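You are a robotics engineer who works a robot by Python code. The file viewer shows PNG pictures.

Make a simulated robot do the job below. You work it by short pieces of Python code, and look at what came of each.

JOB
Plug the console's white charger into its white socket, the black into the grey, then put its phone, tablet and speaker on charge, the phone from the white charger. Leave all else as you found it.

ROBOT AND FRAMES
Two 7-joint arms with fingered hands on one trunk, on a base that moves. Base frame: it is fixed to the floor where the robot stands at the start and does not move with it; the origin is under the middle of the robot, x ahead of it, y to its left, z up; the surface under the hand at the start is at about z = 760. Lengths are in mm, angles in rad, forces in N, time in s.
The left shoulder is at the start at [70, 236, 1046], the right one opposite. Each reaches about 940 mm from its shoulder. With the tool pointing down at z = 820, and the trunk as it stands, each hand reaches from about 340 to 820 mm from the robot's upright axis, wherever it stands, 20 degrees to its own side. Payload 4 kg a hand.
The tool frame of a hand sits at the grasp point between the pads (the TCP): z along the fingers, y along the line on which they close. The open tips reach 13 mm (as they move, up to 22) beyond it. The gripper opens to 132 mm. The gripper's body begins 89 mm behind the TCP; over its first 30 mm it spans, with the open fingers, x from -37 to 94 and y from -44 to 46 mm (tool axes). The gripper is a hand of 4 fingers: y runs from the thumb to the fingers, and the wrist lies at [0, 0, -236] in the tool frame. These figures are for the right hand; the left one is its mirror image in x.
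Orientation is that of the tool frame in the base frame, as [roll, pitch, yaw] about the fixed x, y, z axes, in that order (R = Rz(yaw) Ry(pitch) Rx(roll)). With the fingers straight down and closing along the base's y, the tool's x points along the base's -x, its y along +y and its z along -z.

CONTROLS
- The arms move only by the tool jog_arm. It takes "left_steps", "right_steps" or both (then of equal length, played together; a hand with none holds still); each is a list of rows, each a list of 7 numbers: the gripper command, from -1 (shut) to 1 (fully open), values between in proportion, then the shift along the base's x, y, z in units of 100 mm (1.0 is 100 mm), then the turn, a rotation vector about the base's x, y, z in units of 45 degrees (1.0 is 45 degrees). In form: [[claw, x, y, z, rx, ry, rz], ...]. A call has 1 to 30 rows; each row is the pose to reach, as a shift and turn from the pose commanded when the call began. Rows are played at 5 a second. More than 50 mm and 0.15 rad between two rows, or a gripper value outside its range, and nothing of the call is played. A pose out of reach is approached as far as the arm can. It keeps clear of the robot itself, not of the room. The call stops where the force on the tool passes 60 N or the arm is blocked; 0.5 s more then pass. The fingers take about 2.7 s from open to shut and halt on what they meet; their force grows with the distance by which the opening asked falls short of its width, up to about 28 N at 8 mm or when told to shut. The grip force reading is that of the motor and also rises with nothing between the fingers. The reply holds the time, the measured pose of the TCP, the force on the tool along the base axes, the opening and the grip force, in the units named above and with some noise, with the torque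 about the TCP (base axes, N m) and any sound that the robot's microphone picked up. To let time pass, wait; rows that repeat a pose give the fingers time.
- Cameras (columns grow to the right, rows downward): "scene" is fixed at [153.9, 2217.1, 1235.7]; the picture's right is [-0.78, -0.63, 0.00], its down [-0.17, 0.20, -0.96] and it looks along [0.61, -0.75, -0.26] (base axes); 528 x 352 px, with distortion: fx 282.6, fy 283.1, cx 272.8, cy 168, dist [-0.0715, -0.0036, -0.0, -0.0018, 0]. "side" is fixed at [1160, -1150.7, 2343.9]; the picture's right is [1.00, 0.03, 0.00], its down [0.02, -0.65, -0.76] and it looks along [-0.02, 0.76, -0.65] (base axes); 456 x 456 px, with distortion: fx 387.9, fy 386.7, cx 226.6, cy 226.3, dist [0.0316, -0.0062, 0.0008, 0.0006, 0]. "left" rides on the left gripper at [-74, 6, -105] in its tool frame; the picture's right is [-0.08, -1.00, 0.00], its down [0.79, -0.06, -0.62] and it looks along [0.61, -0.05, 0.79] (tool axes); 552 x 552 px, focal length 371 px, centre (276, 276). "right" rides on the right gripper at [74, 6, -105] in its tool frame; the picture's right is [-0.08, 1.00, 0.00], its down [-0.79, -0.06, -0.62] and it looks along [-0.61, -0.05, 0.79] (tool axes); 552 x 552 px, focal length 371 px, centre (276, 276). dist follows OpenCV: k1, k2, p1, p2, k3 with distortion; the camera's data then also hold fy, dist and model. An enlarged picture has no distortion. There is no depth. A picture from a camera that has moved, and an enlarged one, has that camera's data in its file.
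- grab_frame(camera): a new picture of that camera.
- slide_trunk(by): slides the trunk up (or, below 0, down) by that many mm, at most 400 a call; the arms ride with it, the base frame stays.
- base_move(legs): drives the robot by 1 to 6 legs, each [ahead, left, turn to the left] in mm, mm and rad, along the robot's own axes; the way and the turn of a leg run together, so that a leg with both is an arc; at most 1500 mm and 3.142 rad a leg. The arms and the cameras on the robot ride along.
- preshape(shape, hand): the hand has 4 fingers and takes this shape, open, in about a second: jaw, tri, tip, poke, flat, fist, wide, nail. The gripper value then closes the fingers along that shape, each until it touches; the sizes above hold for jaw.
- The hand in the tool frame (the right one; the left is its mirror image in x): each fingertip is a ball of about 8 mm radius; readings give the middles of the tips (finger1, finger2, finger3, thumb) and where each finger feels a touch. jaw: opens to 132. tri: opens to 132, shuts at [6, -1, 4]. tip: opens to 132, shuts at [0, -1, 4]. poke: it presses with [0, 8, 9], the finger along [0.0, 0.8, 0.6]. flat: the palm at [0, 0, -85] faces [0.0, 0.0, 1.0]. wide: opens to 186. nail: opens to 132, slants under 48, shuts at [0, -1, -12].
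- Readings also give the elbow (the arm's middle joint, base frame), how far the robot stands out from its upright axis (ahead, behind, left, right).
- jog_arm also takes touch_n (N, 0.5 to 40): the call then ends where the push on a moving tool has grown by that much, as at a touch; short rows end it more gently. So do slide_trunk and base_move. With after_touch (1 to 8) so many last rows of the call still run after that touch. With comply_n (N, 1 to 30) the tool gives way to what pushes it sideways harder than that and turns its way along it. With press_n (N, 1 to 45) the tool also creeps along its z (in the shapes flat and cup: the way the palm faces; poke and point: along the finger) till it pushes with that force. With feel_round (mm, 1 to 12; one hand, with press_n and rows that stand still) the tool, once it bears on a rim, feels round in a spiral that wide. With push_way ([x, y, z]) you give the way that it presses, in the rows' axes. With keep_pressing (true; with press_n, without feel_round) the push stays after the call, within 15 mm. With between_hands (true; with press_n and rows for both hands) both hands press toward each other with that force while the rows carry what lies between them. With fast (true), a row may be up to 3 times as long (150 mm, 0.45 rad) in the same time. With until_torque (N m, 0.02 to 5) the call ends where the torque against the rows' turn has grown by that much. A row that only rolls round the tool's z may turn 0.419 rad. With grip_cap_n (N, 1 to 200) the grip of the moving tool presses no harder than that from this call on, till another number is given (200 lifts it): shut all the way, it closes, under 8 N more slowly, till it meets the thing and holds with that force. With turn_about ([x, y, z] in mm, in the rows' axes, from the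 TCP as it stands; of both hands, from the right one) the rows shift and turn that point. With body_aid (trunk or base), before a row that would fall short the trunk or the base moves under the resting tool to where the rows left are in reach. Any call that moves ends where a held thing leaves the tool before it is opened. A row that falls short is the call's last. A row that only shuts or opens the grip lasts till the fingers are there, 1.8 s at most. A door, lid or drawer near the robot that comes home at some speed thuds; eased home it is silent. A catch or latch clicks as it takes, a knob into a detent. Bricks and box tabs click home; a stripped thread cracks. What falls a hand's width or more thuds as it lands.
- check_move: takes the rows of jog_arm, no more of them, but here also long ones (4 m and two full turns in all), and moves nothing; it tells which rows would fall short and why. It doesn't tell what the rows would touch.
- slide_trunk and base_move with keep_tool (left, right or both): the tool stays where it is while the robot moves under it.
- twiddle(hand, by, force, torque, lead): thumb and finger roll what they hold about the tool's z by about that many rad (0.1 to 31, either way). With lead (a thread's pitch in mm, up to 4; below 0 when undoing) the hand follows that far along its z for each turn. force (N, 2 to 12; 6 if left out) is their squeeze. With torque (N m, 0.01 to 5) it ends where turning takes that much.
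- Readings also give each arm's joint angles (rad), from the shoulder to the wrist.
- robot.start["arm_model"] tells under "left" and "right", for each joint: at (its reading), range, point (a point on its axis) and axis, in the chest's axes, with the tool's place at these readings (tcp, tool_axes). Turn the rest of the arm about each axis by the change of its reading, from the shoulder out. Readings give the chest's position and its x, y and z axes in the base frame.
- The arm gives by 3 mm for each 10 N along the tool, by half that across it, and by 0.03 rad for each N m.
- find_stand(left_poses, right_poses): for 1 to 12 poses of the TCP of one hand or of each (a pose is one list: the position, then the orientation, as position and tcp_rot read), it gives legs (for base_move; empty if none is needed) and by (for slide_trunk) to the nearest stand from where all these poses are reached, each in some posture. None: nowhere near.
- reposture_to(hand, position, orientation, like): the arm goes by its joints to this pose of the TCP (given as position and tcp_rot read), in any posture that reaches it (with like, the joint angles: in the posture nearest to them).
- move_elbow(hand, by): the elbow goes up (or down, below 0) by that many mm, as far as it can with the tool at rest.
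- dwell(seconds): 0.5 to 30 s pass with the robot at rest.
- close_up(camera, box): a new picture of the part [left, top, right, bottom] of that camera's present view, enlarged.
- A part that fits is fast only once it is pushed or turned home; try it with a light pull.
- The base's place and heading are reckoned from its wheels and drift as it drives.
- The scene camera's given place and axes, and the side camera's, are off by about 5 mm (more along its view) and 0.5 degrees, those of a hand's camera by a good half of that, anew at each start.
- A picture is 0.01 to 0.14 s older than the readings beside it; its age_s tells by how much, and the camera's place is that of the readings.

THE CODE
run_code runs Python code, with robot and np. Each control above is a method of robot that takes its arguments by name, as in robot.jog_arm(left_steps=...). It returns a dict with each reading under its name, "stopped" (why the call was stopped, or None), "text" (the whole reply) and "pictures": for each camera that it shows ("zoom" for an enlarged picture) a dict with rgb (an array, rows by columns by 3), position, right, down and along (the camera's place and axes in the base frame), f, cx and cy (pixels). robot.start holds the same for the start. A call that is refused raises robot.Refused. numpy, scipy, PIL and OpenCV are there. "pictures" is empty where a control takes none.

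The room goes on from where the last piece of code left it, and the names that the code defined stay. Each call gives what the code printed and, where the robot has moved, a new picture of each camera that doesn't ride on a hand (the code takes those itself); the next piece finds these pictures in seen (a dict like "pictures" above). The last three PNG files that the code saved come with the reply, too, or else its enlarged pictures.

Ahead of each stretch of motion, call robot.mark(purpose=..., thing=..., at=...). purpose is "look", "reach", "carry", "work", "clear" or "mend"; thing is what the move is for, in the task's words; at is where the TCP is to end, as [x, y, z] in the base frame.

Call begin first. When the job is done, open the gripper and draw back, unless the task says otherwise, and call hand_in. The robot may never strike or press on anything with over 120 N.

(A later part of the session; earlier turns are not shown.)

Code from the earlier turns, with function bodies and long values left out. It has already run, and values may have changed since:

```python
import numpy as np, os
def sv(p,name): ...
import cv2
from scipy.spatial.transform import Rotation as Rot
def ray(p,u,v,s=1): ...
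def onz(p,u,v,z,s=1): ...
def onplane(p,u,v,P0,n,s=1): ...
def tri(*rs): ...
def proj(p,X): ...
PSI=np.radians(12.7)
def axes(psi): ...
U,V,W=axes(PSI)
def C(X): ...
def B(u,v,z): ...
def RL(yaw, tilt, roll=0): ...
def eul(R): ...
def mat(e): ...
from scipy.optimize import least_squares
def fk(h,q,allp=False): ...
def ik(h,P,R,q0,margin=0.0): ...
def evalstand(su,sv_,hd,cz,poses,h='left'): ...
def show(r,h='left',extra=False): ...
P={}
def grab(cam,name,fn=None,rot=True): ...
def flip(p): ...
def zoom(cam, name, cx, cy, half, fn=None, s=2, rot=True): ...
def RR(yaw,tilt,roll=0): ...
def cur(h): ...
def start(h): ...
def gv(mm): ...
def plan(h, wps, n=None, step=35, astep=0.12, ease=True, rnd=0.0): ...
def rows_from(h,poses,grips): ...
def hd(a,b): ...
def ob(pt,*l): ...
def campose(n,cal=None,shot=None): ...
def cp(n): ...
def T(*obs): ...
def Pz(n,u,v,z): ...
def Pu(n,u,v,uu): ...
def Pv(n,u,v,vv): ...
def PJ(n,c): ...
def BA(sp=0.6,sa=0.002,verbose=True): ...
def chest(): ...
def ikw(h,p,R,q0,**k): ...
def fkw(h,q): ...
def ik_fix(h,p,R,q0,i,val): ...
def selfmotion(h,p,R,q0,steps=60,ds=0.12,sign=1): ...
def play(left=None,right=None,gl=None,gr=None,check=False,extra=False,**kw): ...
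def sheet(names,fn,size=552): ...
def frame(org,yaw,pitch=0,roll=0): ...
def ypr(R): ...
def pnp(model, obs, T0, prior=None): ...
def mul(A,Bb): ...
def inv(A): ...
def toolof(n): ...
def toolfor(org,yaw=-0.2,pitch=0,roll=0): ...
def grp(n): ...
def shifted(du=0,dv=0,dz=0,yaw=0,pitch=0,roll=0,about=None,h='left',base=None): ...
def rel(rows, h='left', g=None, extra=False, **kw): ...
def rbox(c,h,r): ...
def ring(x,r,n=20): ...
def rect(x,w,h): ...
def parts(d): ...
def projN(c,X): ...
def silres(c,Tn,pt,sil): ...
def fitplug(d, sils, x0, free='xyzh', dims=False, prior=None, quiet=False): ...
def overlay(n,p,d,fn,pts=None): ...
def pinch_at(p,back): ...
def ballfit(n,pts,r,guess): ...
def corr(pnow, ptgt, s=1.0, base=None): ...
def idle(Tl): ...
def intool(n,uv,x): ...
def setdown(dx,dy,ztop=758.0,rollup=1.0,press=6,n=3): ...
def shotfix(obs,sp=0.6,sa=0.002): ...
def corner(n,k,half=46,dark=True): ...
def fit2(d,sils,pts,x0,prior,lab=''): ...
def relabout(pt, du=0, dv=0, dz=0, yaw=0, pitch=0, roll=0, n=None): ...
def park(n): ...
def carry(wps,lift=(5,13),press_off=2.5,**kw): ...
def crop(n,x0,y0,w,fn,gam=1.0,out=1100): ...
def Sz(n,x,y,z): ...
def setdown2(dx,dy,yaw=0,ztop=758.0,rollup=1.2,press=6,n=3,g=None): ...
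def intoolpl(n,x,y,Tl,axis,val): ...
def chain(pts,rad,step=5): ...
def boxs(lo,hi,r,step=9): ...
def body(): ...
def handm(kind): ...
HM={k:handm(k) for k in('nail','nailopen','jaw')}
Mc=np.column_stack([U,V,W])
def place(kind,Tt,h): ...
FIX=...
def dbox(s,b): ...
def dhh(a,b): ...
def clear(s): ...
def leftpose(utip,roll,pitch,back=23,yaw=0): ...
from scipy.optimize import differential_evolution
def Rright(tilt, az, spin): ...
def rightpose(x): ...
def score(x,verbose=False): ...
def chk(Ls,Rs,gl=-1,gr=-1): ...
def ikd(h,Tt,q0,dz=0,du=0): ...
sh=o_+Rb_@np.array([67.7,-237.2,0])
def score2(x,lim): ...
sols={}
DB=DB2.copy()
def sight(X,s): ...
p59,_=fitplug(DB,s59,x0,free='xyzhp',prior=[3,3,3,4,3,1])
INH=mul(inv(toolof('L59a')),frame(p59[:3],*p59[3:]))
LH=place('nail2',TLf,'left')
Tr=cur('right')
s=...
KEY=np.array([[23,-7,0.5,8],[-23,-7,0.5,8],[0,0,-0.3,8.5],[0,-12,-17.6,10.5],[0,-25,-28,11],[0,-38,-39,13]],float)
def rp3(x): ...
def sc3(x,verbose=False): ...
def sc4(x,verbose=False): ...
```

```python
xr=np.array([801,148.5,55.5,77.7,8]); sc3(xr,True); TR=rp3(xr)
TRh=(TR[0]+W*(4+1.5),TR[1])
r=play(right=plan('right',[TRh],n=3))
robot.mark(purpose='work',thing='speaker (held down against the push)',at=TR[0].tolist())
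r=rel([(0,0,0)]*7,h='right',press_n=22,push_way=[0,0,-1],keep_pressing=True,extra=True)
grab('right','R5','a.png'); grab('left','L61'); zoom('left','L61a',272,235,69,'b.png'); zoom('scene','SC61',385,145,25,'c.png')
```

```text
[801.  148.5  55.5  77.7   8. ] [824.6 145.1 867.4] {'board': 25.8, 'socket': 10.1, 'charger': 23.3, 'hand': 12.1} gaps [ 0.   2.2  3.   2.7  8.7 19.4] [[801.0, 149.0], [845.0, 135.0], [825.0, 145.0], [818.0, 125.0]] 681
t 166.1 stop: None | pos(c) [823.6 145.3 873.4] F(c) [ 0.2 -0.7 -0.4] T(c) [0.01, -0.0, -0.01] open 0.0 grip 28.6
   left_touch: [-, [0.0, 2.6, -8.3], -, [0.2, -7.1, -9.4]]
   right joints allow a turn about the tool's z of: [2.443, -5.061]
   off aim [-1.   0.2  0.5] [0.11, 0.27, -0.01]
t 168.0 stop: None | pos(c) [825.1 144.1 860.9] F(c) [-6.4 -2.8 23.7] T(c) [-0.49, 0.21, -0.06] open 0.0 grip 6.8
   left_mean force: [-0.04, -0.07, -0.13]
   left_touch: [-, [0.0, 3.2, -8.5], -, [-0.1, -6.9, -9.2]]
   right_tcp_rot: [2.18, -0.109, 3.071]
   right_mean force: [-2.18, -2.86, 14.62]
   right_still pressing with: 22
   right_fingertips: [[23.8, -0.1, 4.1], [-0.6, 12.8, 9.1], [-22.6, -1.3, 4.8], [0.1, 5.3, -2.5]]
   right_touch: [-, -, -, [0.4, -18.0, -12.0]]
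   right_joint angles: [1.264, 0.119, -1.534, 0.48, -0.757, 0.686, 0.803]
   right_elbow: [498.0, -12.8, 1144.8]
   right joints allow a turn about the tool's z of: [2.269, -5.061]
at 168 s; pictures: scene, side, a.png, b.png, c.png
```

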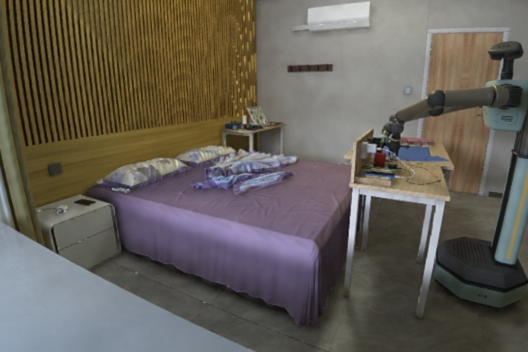

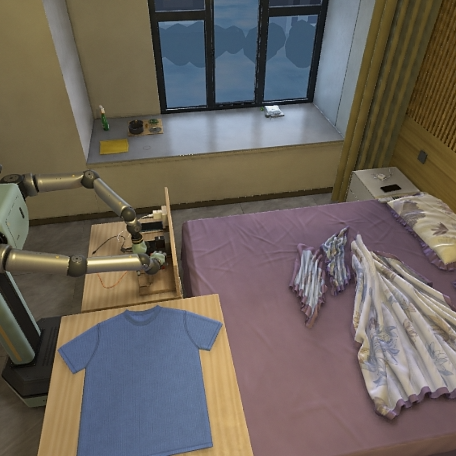

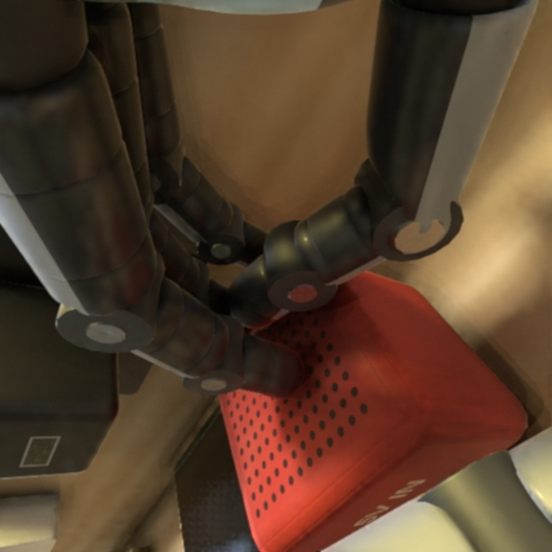

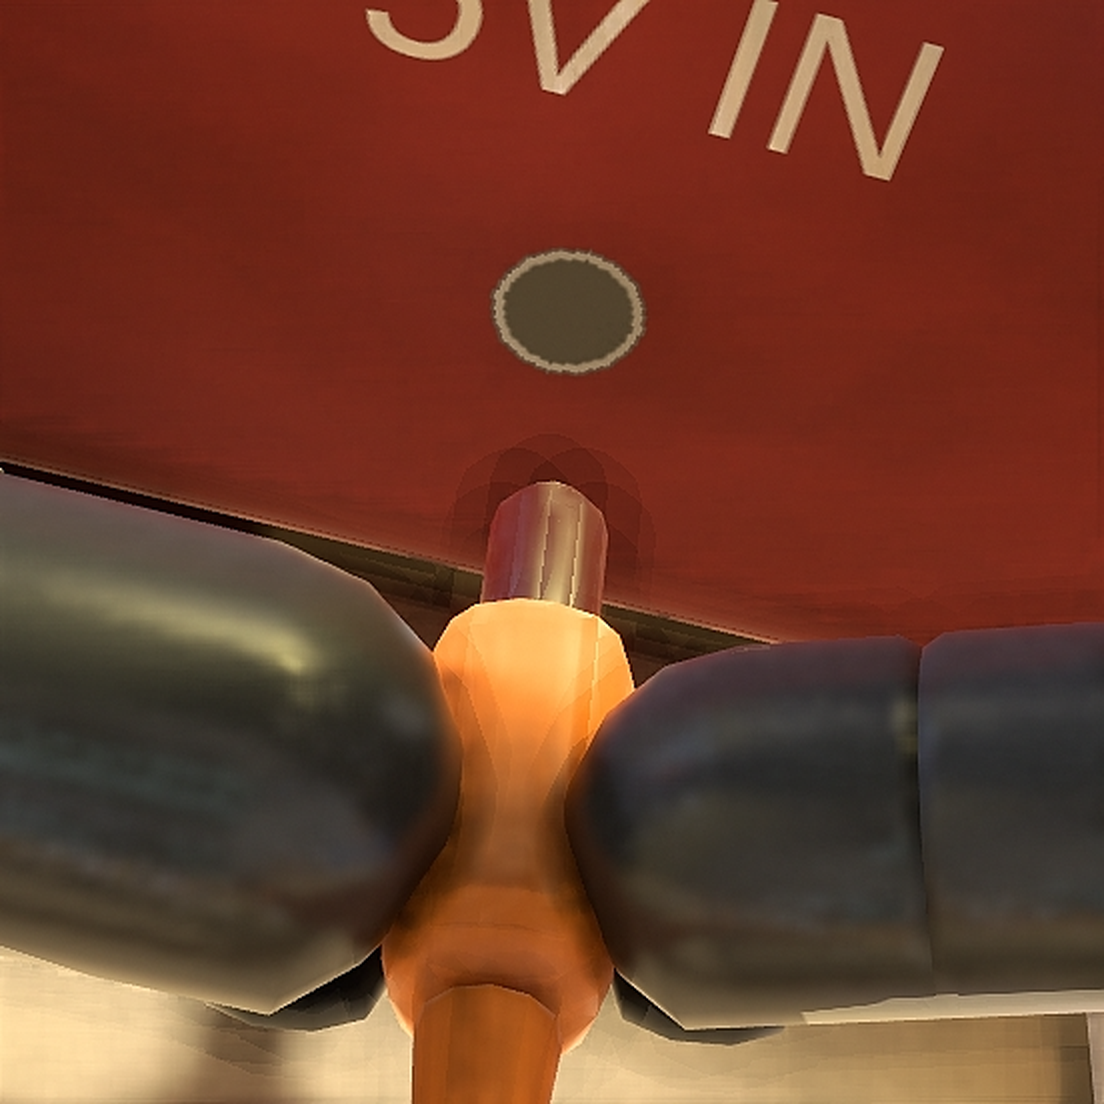

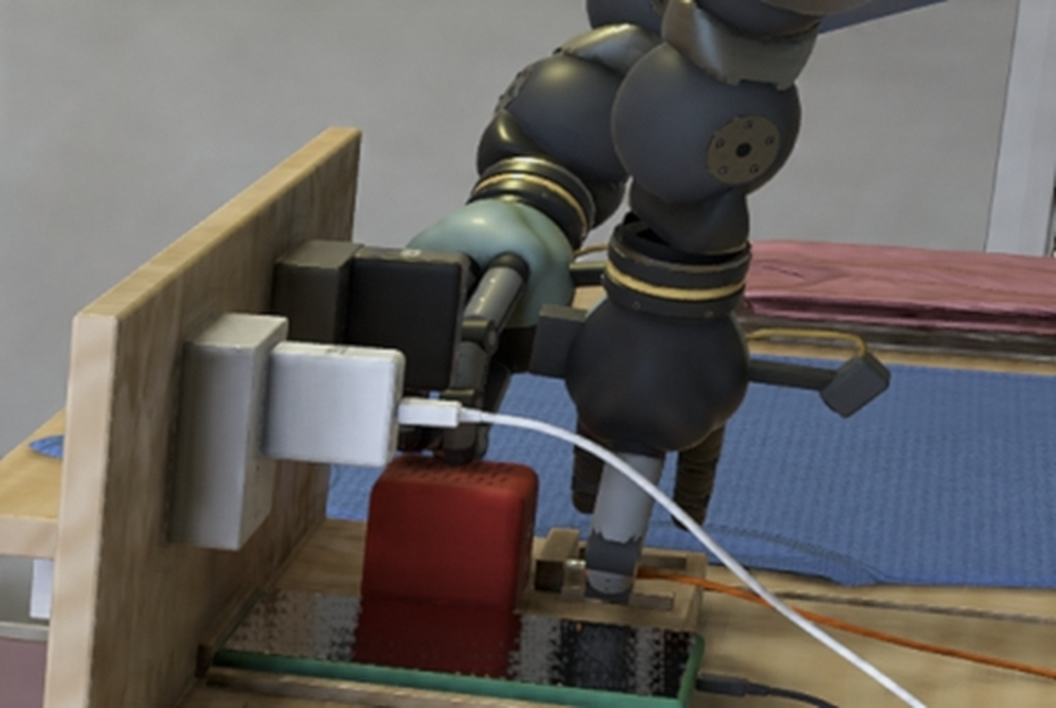

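```python
Tr=cur('right')
for k,(x,y,xx) in dict(nPIP=(105,331,34),nDIP=(214,385,33),tPIP=(420,237,12),tDIP=(302,293,11),fDIP=(222,250,-13)).items(): print(k,intoolpl('R5',x,y,Tr,0,xx))
print('dot corner',Pz('R5',364,409,856),'port',Pu('R5',39,452,804.6),'contact',C(Tr[0]+Tr[1]@np.array([0.4,-18,-12])))
s=body()
for x in(-23,23): s+=chain([(x,33,-92),(x,33,-42),(x,16,-12.5),(x,-0.7,4.4)],[11,12,11,8])
s+=chain([(0,33,-92),(0,38,-42),(0,23,-11),(0,12.8,9)],[11,12,11,8])+chain([(0,-32,-88),(0,-35,-39),(0,-9,-17.6),(0,5.3,-2.5)],[13,13,10.5,8.5])
HM['jaw']=np.array(s)
CT=np.array([0,-9,-17.6]); 
def rp5(x):
    cu,cv,tilt,az,spin=x; R=Rright(tilt,az,spin); return (B(cu,cv,856+10.5)-R@CT,R)
KEY2=np.array([[23,-0.7,4.4,8],[-23,-0.7,4.4,8],[0,5.3,-2.5,8.5],[0,-9,-17.6,10.5],[0,-22,-28,11],[0,-35,-39,13]],float)
def sc5(x,verbose=False):
    Tr=rp5(x); k=np.c_[(KEY2[:,:3]@Tr[1].T+Tr[0])@Mc,KEY2[:,3]]; d=dbox(k,FIX['speaker']); up=max(0,-d[:3].min())
    s=place('jaw',(Tr[0]+W*up,Tr[1]),'right')
    c={n:dbox(s,FIX[n]).min() for n in('board','socket','charger')}; c['hand']=dhh(s,LH)
    w=np.linalg.norm(Tr[0]-236*Tr[1][:,2]-sh)
    pen=2*max(0,2-d[4:].min()-up)+0.5*max(0,w-682)
    if verbose: print(np.round(x,1),C(Tr[0]+W*up),{n:round(float(v),1) for n,v in c.items()},'gaps',(d+up).round(1),k[:4,:2].round().tolist(),round(w))
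    return -min(c.values())+pen
s=place('jaw',Tr,'right'); print('now',clear(s),dhh(s,LH),(np.c_[(KEY2[:,:3]@Tr[1].T+Tr[0])@Mc]).round(1))
for vm in (136,141,146):
    o=differential_evolution(sc5,[(795,824),(vm,165),(35,65),(60,100),(-25,30)],popsize=10,maxiter=40,seed=1,tol=1e-3,polish=False); sc5(o.x,True); sols[vm]=o.x
```

```text
nPIP [ 34.   33.2 -43.8]
nDIP [ 33.   17.3 -12.6]
tPIP [ 12.  -34.3 -40.5]
tDIP [ 11.   -7.6 -19.3]
fDIP [-13.   15.7 -12.8]
dot corner [778.5 136.6 856. ] port [804.6 196.2 916.6] contact [818.1 125.2 853.1]
now {'board': 24.8, 'socket': 7.1, 'charger': 23.6, 'speaker': -3.7, 'riser': 51.6, 'stop': 52.7, 'railL': 71.6, 'railR': 86.6, 'trail': 78.9, 'tablet': 86.2} 13.2764935368777 [[803.8 153.9 860.3]
 [847.6 140.7 855.3]
 [826.  144.9 866.6]
 [819.7 125.3 863.6]
 [814.6 110.2 858.9]
 [809.4  94.5 854.6]]
[811.2 136.   54.4  80.1  10.4] [816.2 154.9 867.1] {'board': 30.1, 'socket': 5.1, 'charger': 11.6, 'hand': 5.2} gaps [ 3.4  0.   8.3  3.7  3.4 12.5] [[795.0, 164.0], [838.0, 152.0], [817.0, 156.0], [811.0, 136.0]] 682
[810.  141.   48.4  80.9  11.9] [814.8 159.5 868. ] {'board': 29.3, 'socket': 4.2, 'charger': 4.9, 'hand': 4.2} gaps [ 4.1  0.   9.1  6.6  5.2 12.9] [[793.0, 169.0], [837.0, 156.0], [816.0, 161.0], [810.0, 141.0]] 682
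[810.2 146.1  52.1  80.1  14.4] [815.7 164.6 868.5] {'board': 29.8, 'socket': 2.8, 'charger': 2.1, 'hand': 2.2} gaps [5.7 0.  9.6 5.9 2.  6.2] [[795.0, 175.0], [837.0, 160.0], [817.0, 166.0], [810.0, 146.0]] 682
at 168 s; pictures: none, as the robot has not moved
```

```python
xr=np.array([812.5,136,54.5,80,10]); sc5(xr,True); TR=rp5(xr)
dR=C(Rot.from_matrix(TR[1]@rp3([801,148.5,55.5,77.7,8])[1].T).as_rotvec(degrees=True)); print(dR)
robot.mark(purpose='mend',thing='speaker (hold it nearer the middle of its top)',at=TR[0].tolist())
r=rel([(0,0,11,0,0,0),(-3,3,18)+tuple(dR*0.5),(-7.3,10,18)+tuple(dR)],h='right',extra=True)
s=place('jaw',cur('right'),'right'); print(clear(s),dhh(s,LH))
```

```text
[812.5 136.   54.5  80.   10. ] [817.4 154.9 866.1] {'board': 29.0, 'socket': 4.0, 'charger': 12.1, 'hand': 6.3} gaps [ 2.3  0.   7.3  2.6  2.3 11.4] [[796.0, 164.0], [840.0, 152.0], [819.0, 156.0], [812.0, 136.0]] 683
[-0.7  1.8  1.2]
t 169.1 stop: None | pos(c) [816.3 156.9 869. ] F(c) [-0.5 -0.4  1. ] T(c) [0.01, 0.02, -0.02] open 0.0 grip 15.9
   left_touch: [-, [-0.3, 3.4, -7.9], -, [-0.3, -7.7, -9.1]]
   right_tcp_rot: [2.2, -0.141, 3.091]
   right_fingertips: [[23.1, 0.9, 4.2], [0.0, 10.9, 7.7], [-23.3, 1.1, 3.8], [0.1, -0.4, 0.8]]
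   right_joint angles: [1.274, 0.136, -1.501, 0.55, -0.813, 0.639, 0.813]
   right_elbow: [497.6, -20.2, 1145.5]
   right joints allow a turn about the tool's z of: [2.269, -5.061]
{'board': 29.8, 'socket': 4.4, 'charger': 9.0, 'speaker': 1.0, 'riser': 60.7, 'stop': 55.3, 'railL': 70.8, 'railR': 96.2, 'trail': 78.3, 'tablet': 83.0} 4.576249229473497
at 169 s; pictures: scene, side
```

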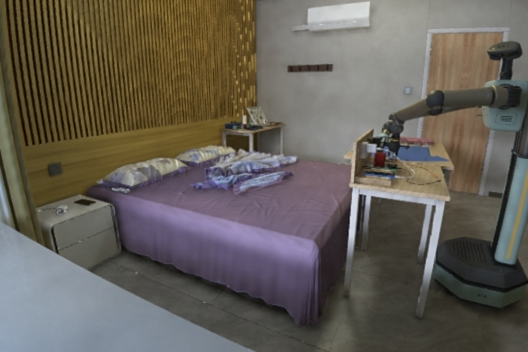

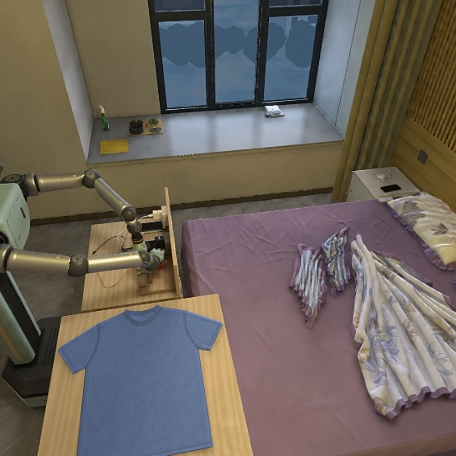

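```python
robot.mark(purpose='work',thing='speaker (held down against the push)',at=TR[0].tolist())
r=rel([(0.5,-0.5,-2)]*6,h='right',press_n=24,push_way=[0,0,-1],keep_pressing=True,extra=True)
s=place('jaw',cur('right'),'right'); print(clear(s),dhh(s,LH))
grab('right','R6','a.png'); grab('left','L62'); zoom('left','L62a',272,235,69,'b.png')
```

```text
t 170.8 stop: None | pos(c) [819.2 153.7 863.2] F(c) [-4.2 -4.2 23.6] T(c) [-0.61, 0.13, -0.12] open 0.0 grip 11.0
   left_mean force: [0.15, 0.21, -0.03]
   left_touch: [-, [-0.1, 2.7, -7.7], -, [0.8, -6.9, -9.1]]
   right_tcp_rot: [2.206, -0.132, 3.088]
   right_mean force: [-3.08, -3.7, 20.75]
   right_still pressing with: 24
   right_fingertips: [[22.8, -3.1, 4.3], [-0.1, 11.7, 9.0], [-23.6, 1.6, 4.6], [0.0, 3.4, -1.0]]
   right_touch: [-, -, [-20.7, -4.0, 7.1], [-0.7, -24.1, -17.1]]
   right_joint angles: [1.283, 0.087, -1.564, 0.454, -0.784, 0.703, 0.819]
   right_elbow: [498.3, -4.0, 1147.8]
   right joints allow a turn about the tool's z of: [2.269, -5.061]
{'board': 27.4, 'socket': 3.0, 'charger': 14.4, 'speaker': -1.6, 'riser': 55.2, 'stop': 52.4, 'railL': 68.8, 'railR': 91.9, 'trail': 75.2, 'tablet': 81.0} 8.112970315634271
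at 171 s; pictures: scene, side, a.png, b.png
```

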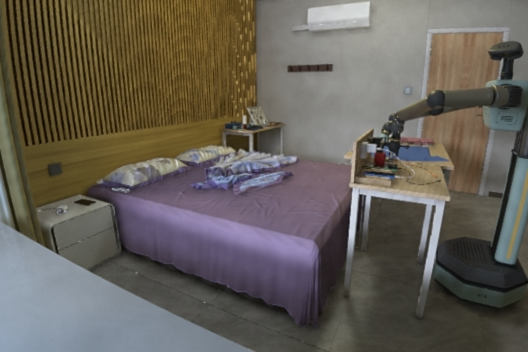

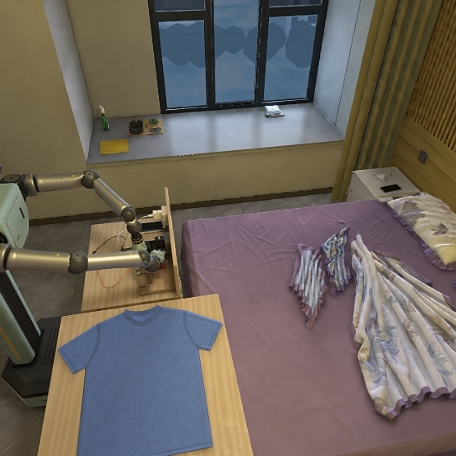

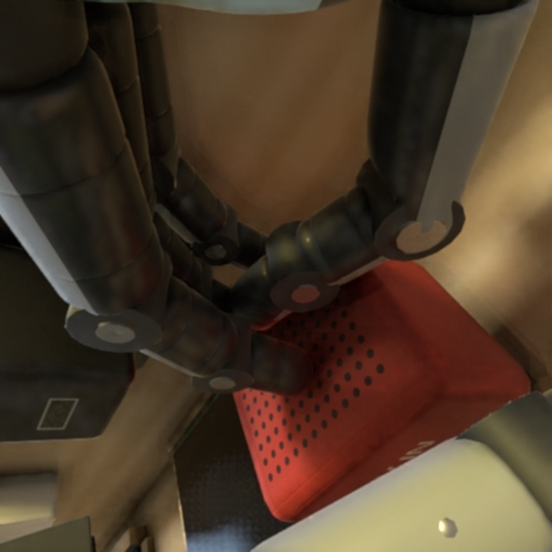

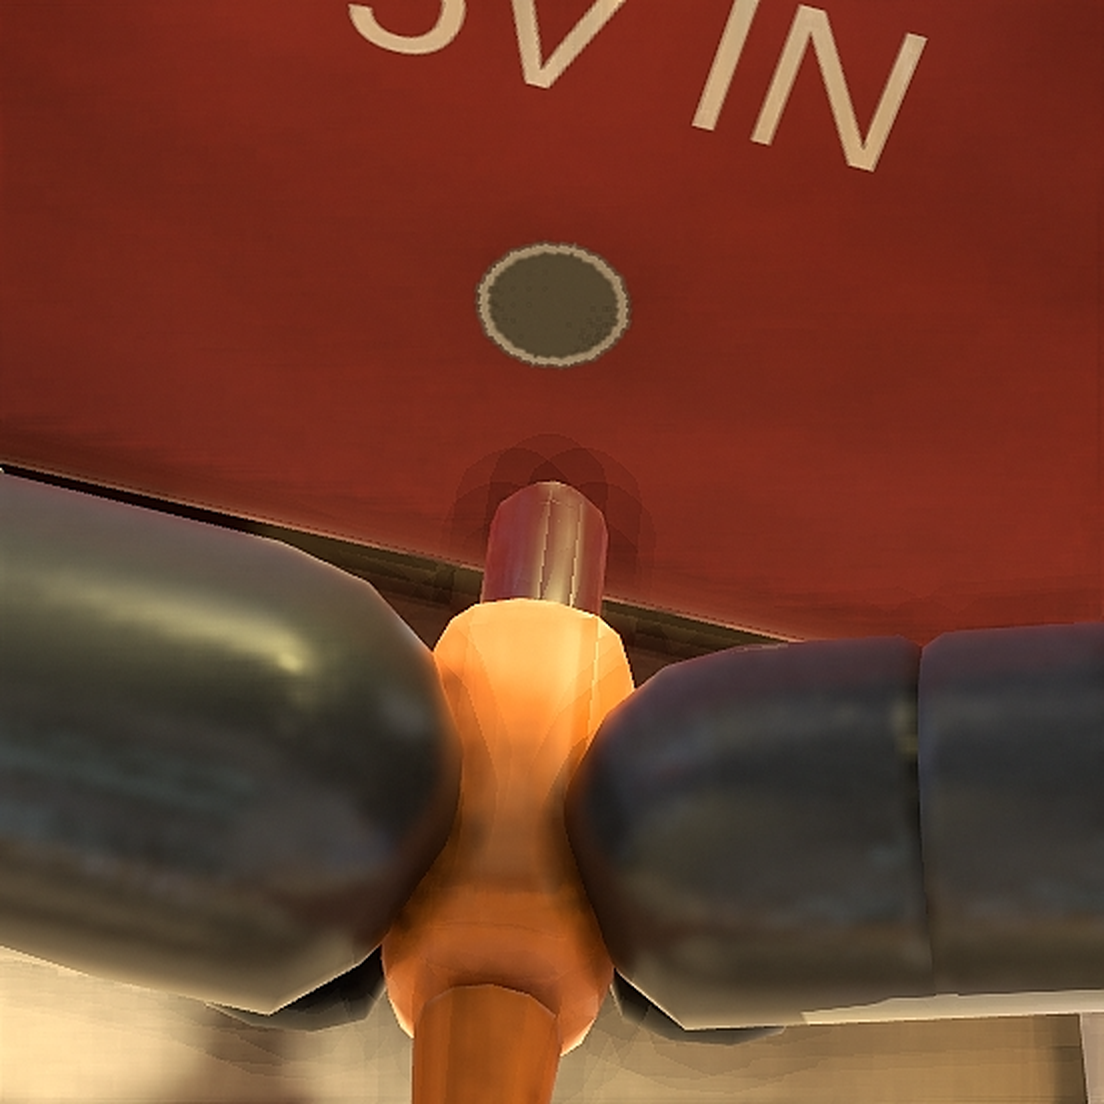

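```python
Tn=mul(toolof('L62a'),INH); pn=list(C(Tn[0]))+[float(a) for a in p59[3:6]]; print(np.round(pn,2))
print('R6 text',Pu('R6',420,448,767))
# port in this shot: same depth along the camera's ray as before
po=Pu('L62a',553,305,767.2); print(po, Pu('L62a',540,88,767.2),Pu('L62a',866,171,767.2),Pu('L59a',540,89,766.9),Pu('L59a',870,177,766.9))
print(C(toolof('L62a')[0]),C(toolof('L59a')[0]),C(toolof('L61a')[0]))
```

```text
[749.1 164.7 813.8  -1.7  -0.2 -13. ]
R6 text [767.  156.7 823.4]
[767.2 165.  812.3] [767.2 168.9 824.5] [767.2 152.3 824.5] [766.9 168.6 825.8] [766.9 152.2 825.7]
[726.5 162.1 803.9] [729.4 161.3 803.5] [727.5 162.8 804.8]
at 171 s; pictures: none, as the robot has not moved
```

```python
def regplane(n0,n1,uplane,maskfn,init=None,yaw=-1.7,piv=(164.8,813.7)):
    # pose change of a plane's picture: returns 3D offset (console) and yaw of the plane in shot n1
    g0=cv2.GaussianBlur(P[n0]['rgb'][:,:,1].astype(np.float32),(0,0),2); g1=cv2.GaussianBlur(P[n1]['rgb'][:,:,1].astype(np.float32),(0,0),2)
    from scipy.ndimage import map_coordinates
    ys,xs=np.mgrid[4:1100:2,4:1100:2]; m=maskfn(xs,ys); gy,gx=np.gradient(g0); m&=(np.hypot(gx,gy)[ys,xs]>1.0); xs,ys=xs[m],ys[m]
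    c0=cp(n0); c1=cp(n1); f_,_,_=axes(PSI+np.radians(yaw)); O=B(uplane,*piv)
    d=np.outer((xs+0.5-c0['cx'])/c0['f'],c0['right'])+np.outer((ys+0.5-c0['cy'])/c0['f'],c0['down'])+c0['along']
    X=c0['position']+d*(((O-c0['position'])@f_)/(d@f_))[:,None]; a=g0[ys,xs]
    def res(x,g):
        Y=(X-O)@Rot.from_rotvec(W*np.radians(x[3])+U*np.radians(x[4])).as_matrix().T+O+B(*x[:3]); q=projN(c1,Y)-0.5
        b=map_coordinates(g,[q[:,1],q[:,0]],order=1,mode='nearest'); return np.r_[(b-b.mean())/b.std()-(a-a.mean())/a.std(),x[3]*0.5,x[4]*0.5]
    x=np.zeros(5) if init is None else np.array(init,float)
    for sg in (10,4,0.1):
        g=cv2.GaussianBlur(g1,(0,0),sg); x=least_squares(res,x,args=(g,),diff_step=None,x_scale=1,method='lm').x if False else least_squares(res,x,args=(g,),jac='3-point',diff_step=None).x
    print('reg',x.round(2),np.sqrt(np.mean(res(x,g1)**2)).round(3),len(a)); return x
mk=lambda x,y:(y<390)&(x>330)&(x<950)
x=regplane('L59a','L62a',766.9,mk,init=[-1,0.2,-0.3,0,0]); port=np.array([766.9,164.8,813.7])+x[:3]; print(port, port-np.array(pn[:3]))
```

```text
reg [-0.8  0.3 -0.6  0.7 -0. ] 0.094 7251
[766.1 165.1 813.1] [16.9  0.4 -0.7]
at 171 s; pictures: none, as the robot has not moved
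```

```python
robot.mark(purpose='carry',thing="orange cable's barrel plug to the speaker",at=(cur('left')[0]+B(14,0,0)).tolist())
r=rel([(5,0.15,-0.2),(11,0.3,-0.4),(13.8,0.35,-0.4)]); print(C(r['right_force']))
zoom('left','L63a',272,235,69,'a.png'); grab('right','R7','b.png')
```

```text
t 172.6 stop: None | pos(c) [743.2 162.7 803.6] F(c) [ 0.6 -0.  -0.3] T(c) [-0.0, 0.03, -0.02] open 4.0 grip 26.0
   left_touch: [-, [-0.2, 2.7, -8.4], -, [-0.3, -6.5, -9.0]]
   right_still pressing with: 24
   right_touch: [[19.0, -6.1, 12.0], -, [-19.1, -3.5, 6.8], [-1.3, -24.3, -16.7]]
   left joints allow a turn about the tool's z of: [4.363, -2.443]
[-3.1 -2.9 22.9]
at 173 s; pictures: scene, side, a.png, b.png
```

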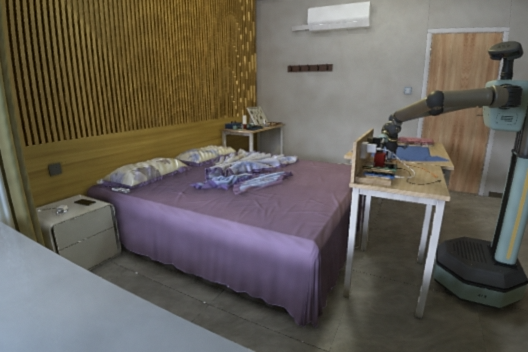

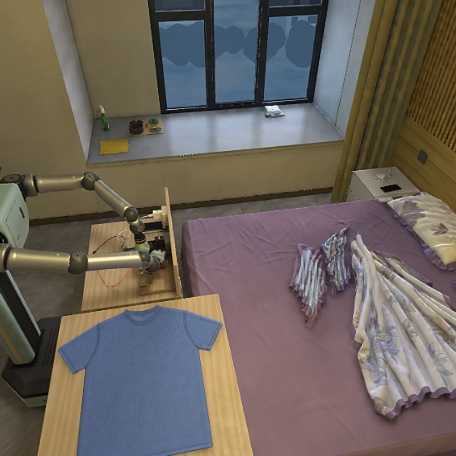

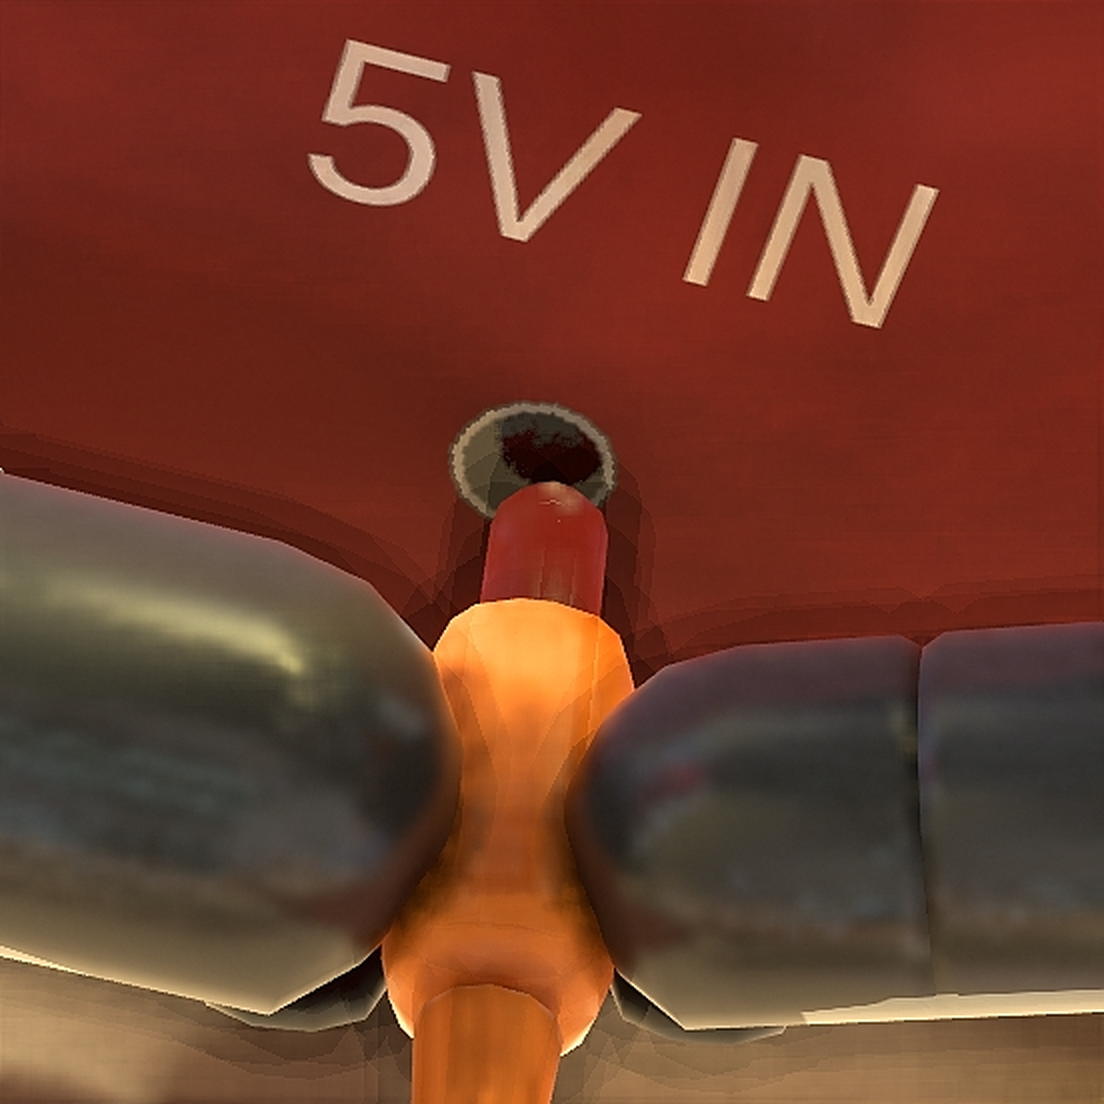

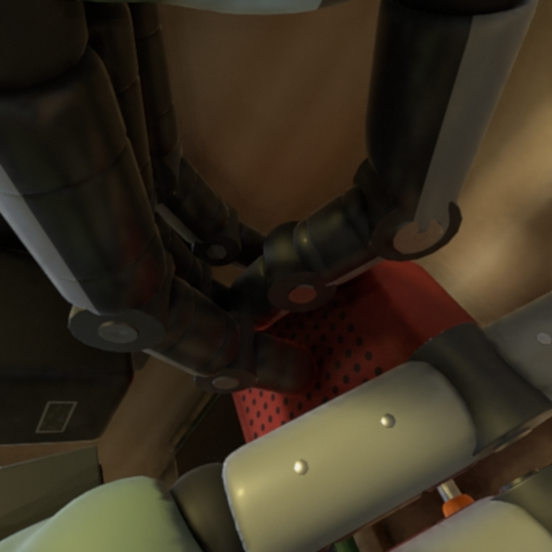

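```python
Tn=mul(toolof('L63a'),INH); pn=list(C(Tn[0]))
mk=lambda x,y:((y<200)|((y<310)&(x<660)))&(x>330)&(x<950)
x=regplane('L59a','L63a',766.9,mk,init=[0,0.5,0,0.7,0]); port=np.array([766.9,164.8,813.7])+x[:3]; print(port, port-np.array(pn[:3]))
print(Pu('L63a',533,465,port[0]))
zoom('right','R7a',455,490,50,'a.png')
```

```text
reg [ 0.9  1.7 -1.4  0.7 -0. ] 0.172 6204
[767.8 166.5 812.3] [1.9 1.2 1. ]
[767.8 166.6 812.5]
at 173 s; pictures: a.png
```

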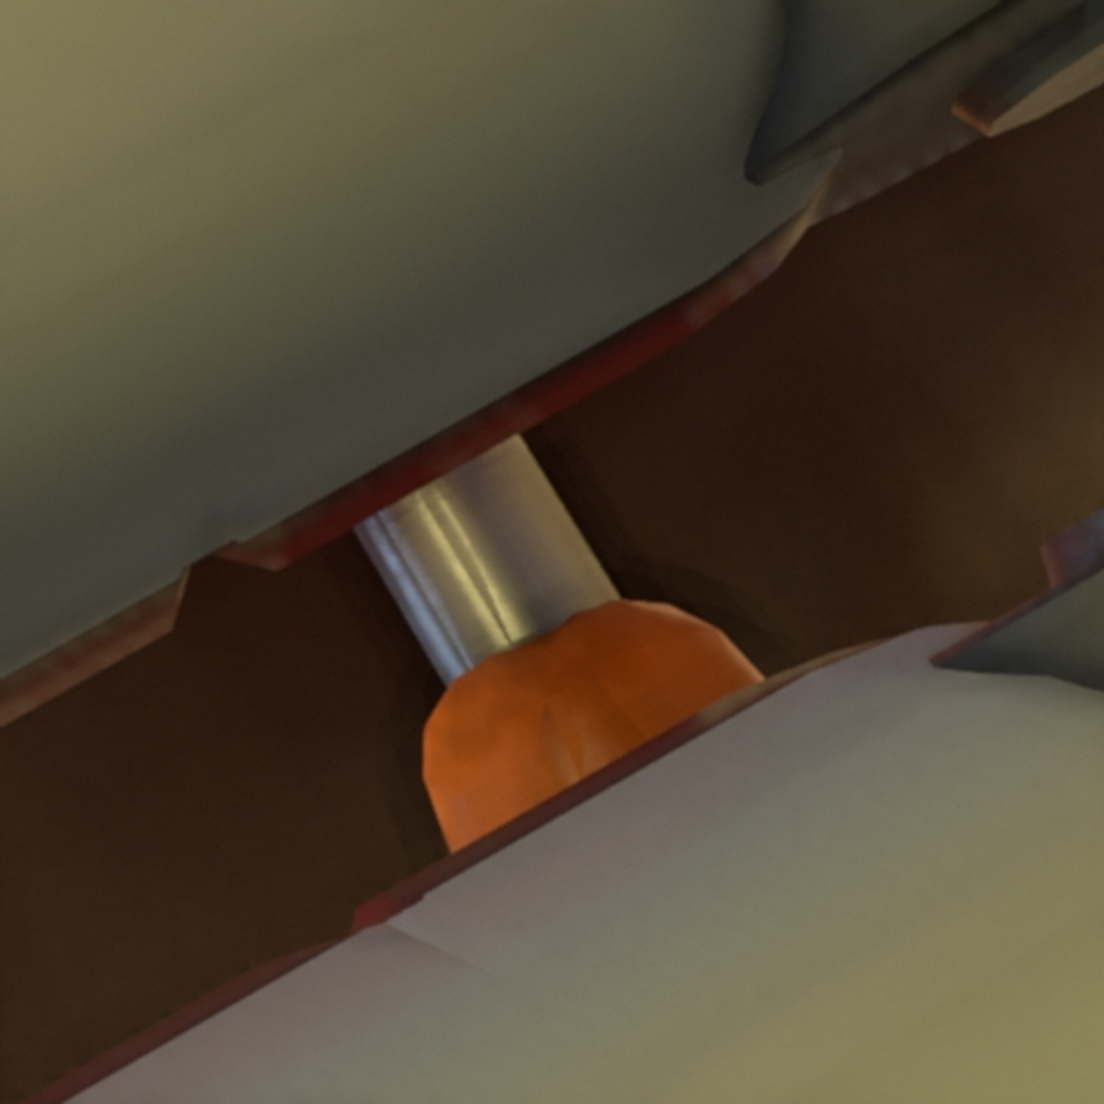

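```python
robot.mark(purpose='work',thing="orange cable's barrel plug into the speaker",at=(cur('left')[0]+B(11,1,1)).tolist())
r=rel([(0.1,1.25,1.0),(1.2,1.25,1.0),(3,1.2,1.0),(5.5,1.15,1.0)],touch_n=4); print(C(r['right_force']))
zoom('left','L64a',272,235,69,'a.png')
```

```text
t 173.9 stop: None | pos(c) [747.1 162.6 803.2] F(c) [-3.1  1.   0.1] T(c) [-0.0, -0.02, 0.02] open 4.0 grip 26.0
   left_touch: [-, [-1.3, 3.3, -8.3], -, [1.1, -7.6, -8.8]]
   right_still pressing with: 24
   right_touch: [[18.9, -6.5, 12.0], -, [-18.4, -5.0, 7.4], [-1.5, -23.9, -16.8]]
   left joints allow a turn about the tool's z of: [4.363, -2.618]
[-0.9 -3.3 22.9]
at 174 s; pictures: scene, side, a.png
```

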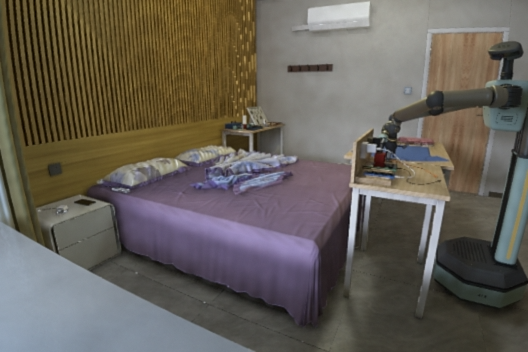

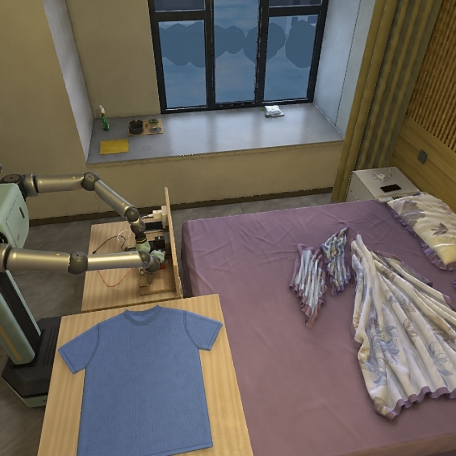

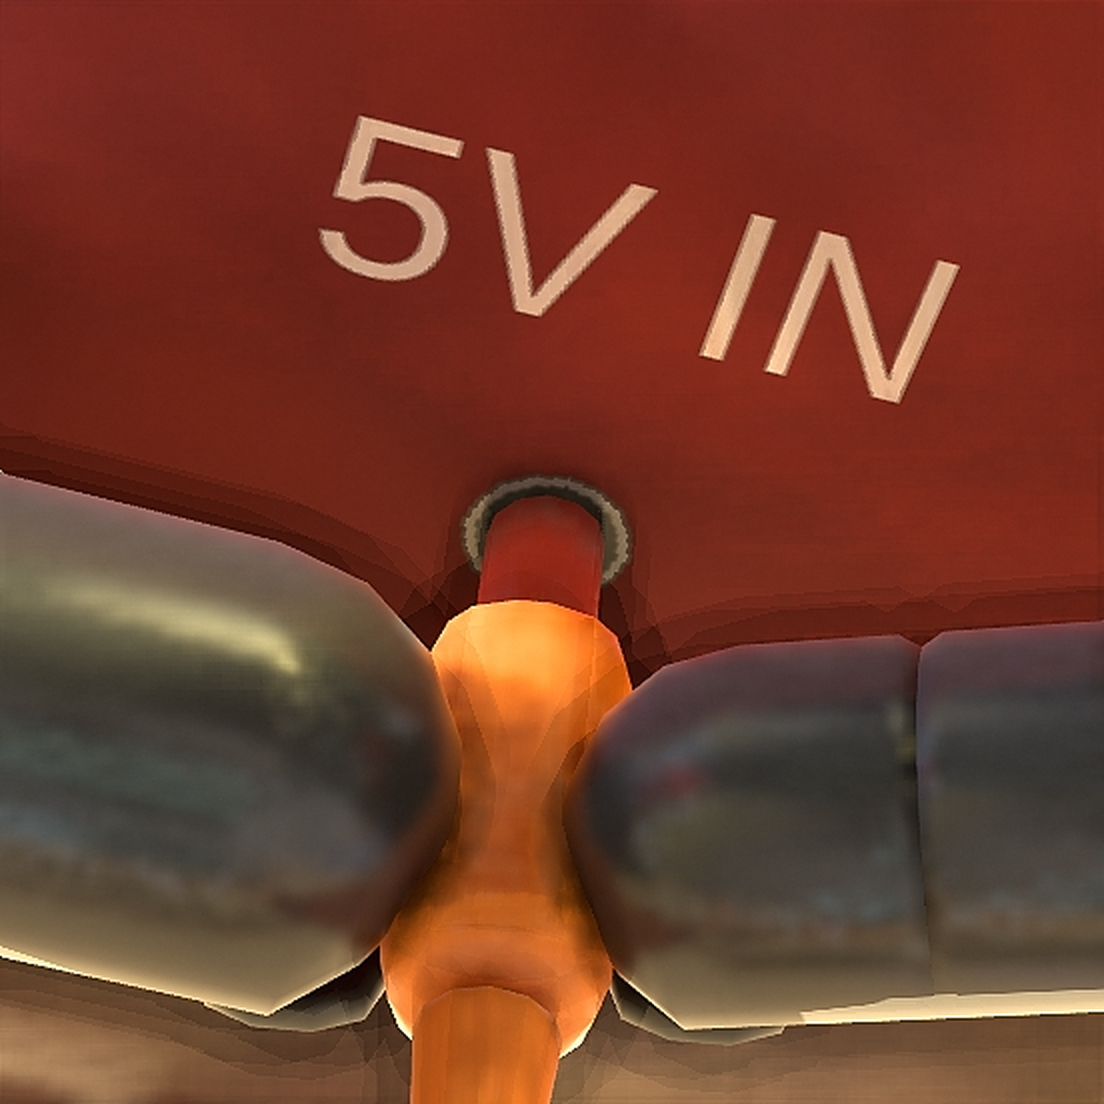

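```python
r=rel([(2.5,0,0),(4.5,0,0),(5,0,0),(5,0,0)],press_n=15,push_way=B(1,-0.02,0).tolist(),extra=True); print(C(r['right_force']),C(r['right_position']))
zoom('left','L65a',272,235,69,'a.png'); grab('right','R8','b.png')
```

```text
t 175.2 stop: None | pos(c) [756.3 163.8 803.3] F(c) [-7.5  3.1  0.7] T(c) [-0.0, -0.06, 0.12] open 4.1 grip 25.6
   left_tcp_rot: [2.886, -0.083, 0.201]
   left_fingertips: [[-23.6, 87.1, -0.9], [0.3, 8.2, -11.4], [22.9, 87.4, 0.1], [-0.5, -12.8, -12.6]]
   left_touch: [-, [-0.3, 2.4, -8.1], -, [2.0, -7.7, -9.1]]
   left_joint angles: [1.515, 0.215, -2.011, 1.033, -0.888, 0.267, 0.941]
   left_elbow: [416.1, 507.0, 1213.5]
   right_still pressing with: 24
   right_touch: [[19.1, -6.5, 12.0], -, [-19.2, -3.7, 6.9], [-0.5, -24.1, -17.1]]
   left joints allow a turn about the tool's z of: [4.363, -4.189]
[ 2.4 -2.6 23.4] [822.5 153.  863.7]
at 175 s; pictures: scene, side, a.png, b.png
```

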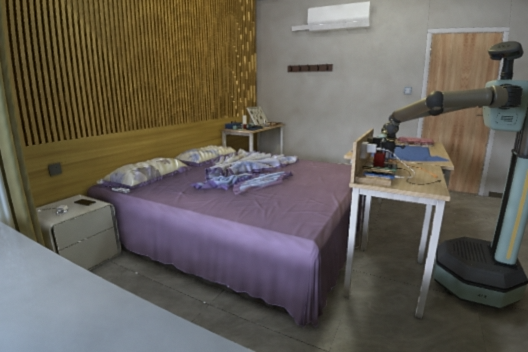

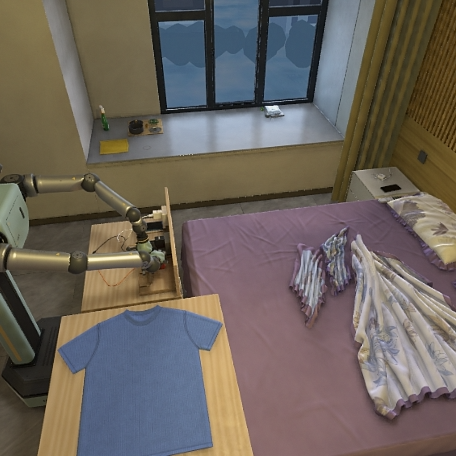

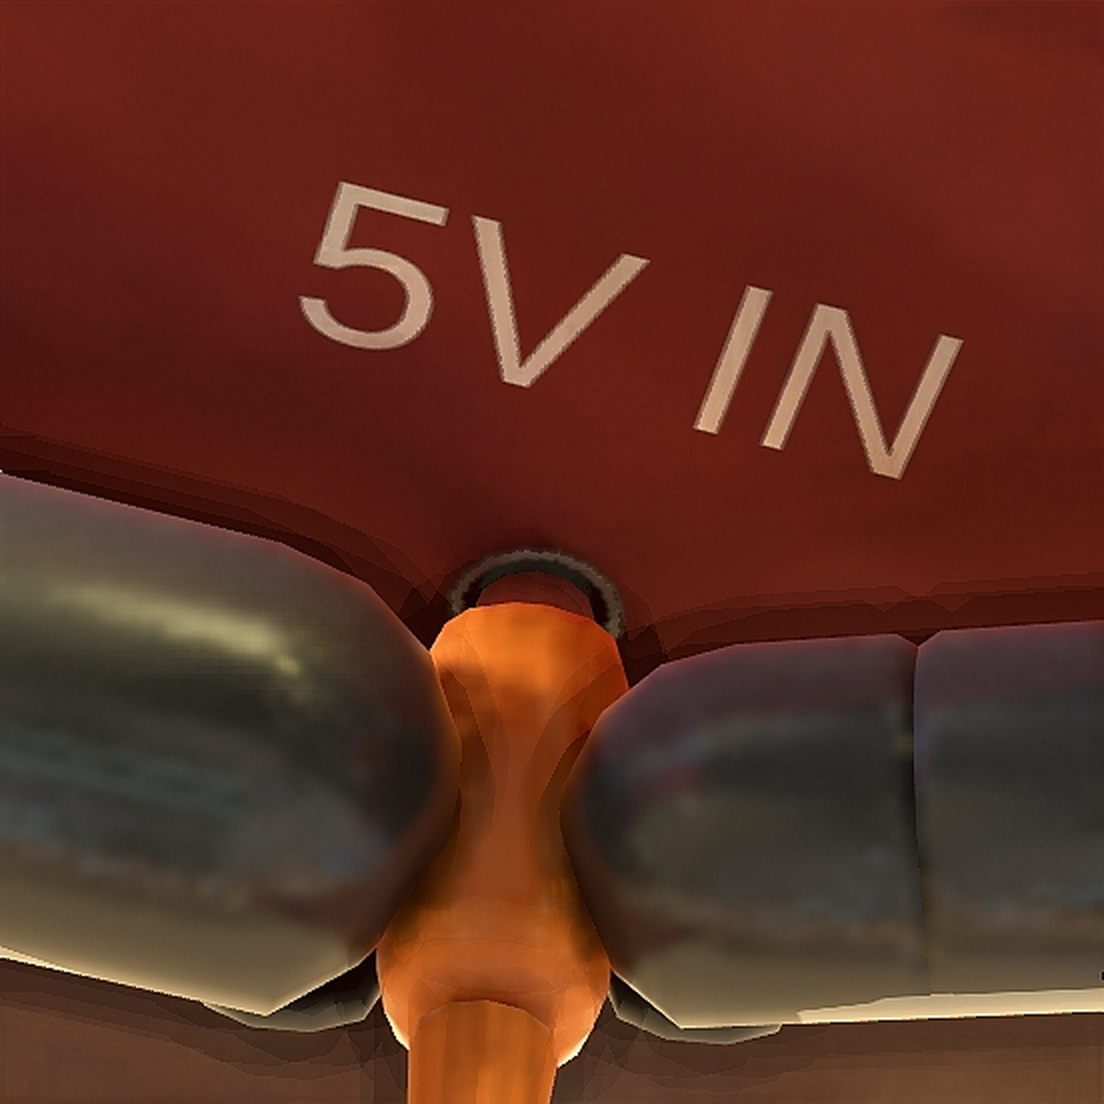

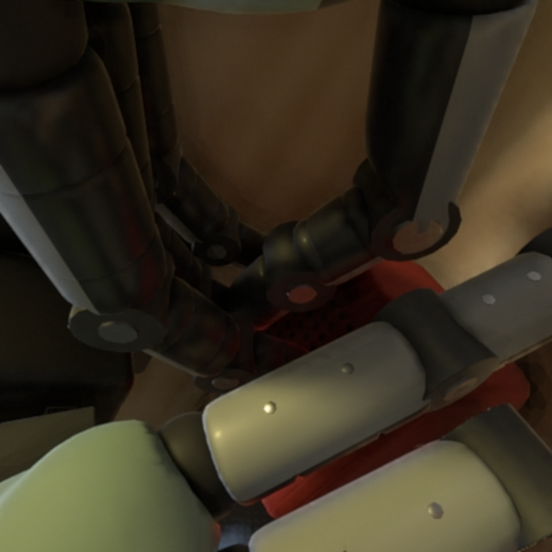

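```python
mk=lambda x,y:(y<430)&(x>300)&(x<980)
x64=regplane('L59a','L64a',766.9,lambda x,y:((y<200))&(x>330)&(x<950),init=[1,0.5,-1,0.7,0])
x=regplane('L59a','L65a',766.9,lambda x,y:((y<200))&(x>330)&(x<950),init=[4,0.5,-1,-1,0]); port=np.array([766.9,164.8,813.7])+x[:3]
Tn=mul(toolof('L65a'),INH); print(port,C(Tn[0]),C(toolof('L65a')[0]))
s65={'L65a':{'b':[(515,602),(470,606),(440,627),(428,652),(377,960),(386,1005),(408,1042),(557,1064),(594,1025),(610,985),(628,690),(615,640),(592,617)],'r':[(410,1045),(409,1100),(556,1055),(548,1100)]}}
p65,_=fitplug(DB,s65,list(C(Tn[0]))+[-1.7,0,-13],free='xyzhp',prior=[1,1,0.5,4,3,1])
s=place('nail2',cur('left'),'left'); print(clear(s),dhh(s,place('jaw',cur('right'),'right')))
zoom('scene','SC65',385,148,18,'a.png'); zoom('right','R8a',100,440,100,'b.png'); grab('left','L65','c.png')
```

```text
reg [ 0.8  1.2  0.1  0.8 -0. ] 0.125 5092
reg [2.  1.8 0.8 0.  0.1] 0.15 5092
[768.9 166.6 814.5] [776.8 166.  813.7] [754.1 163.4 803.9]
fit rms 1.39 pose [776.79, 166.24, 813.57, -1.94, 0.72, -13.0] sd [0.45, 0.08, 0.22, 0.18, 1.1] 
{'board': 82.4, 'socket': 53.3, 'charger': 2.1, 'speaker': -0.1, 'riser': 12.1, 'stop': 14.7, 'railL': 20.7, 'railR': 45.3, 'trail': 9.1, 'tablet': 12.9} 8.671295277692257
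at 175 s; pictures: a.png, b.png, c.png
```

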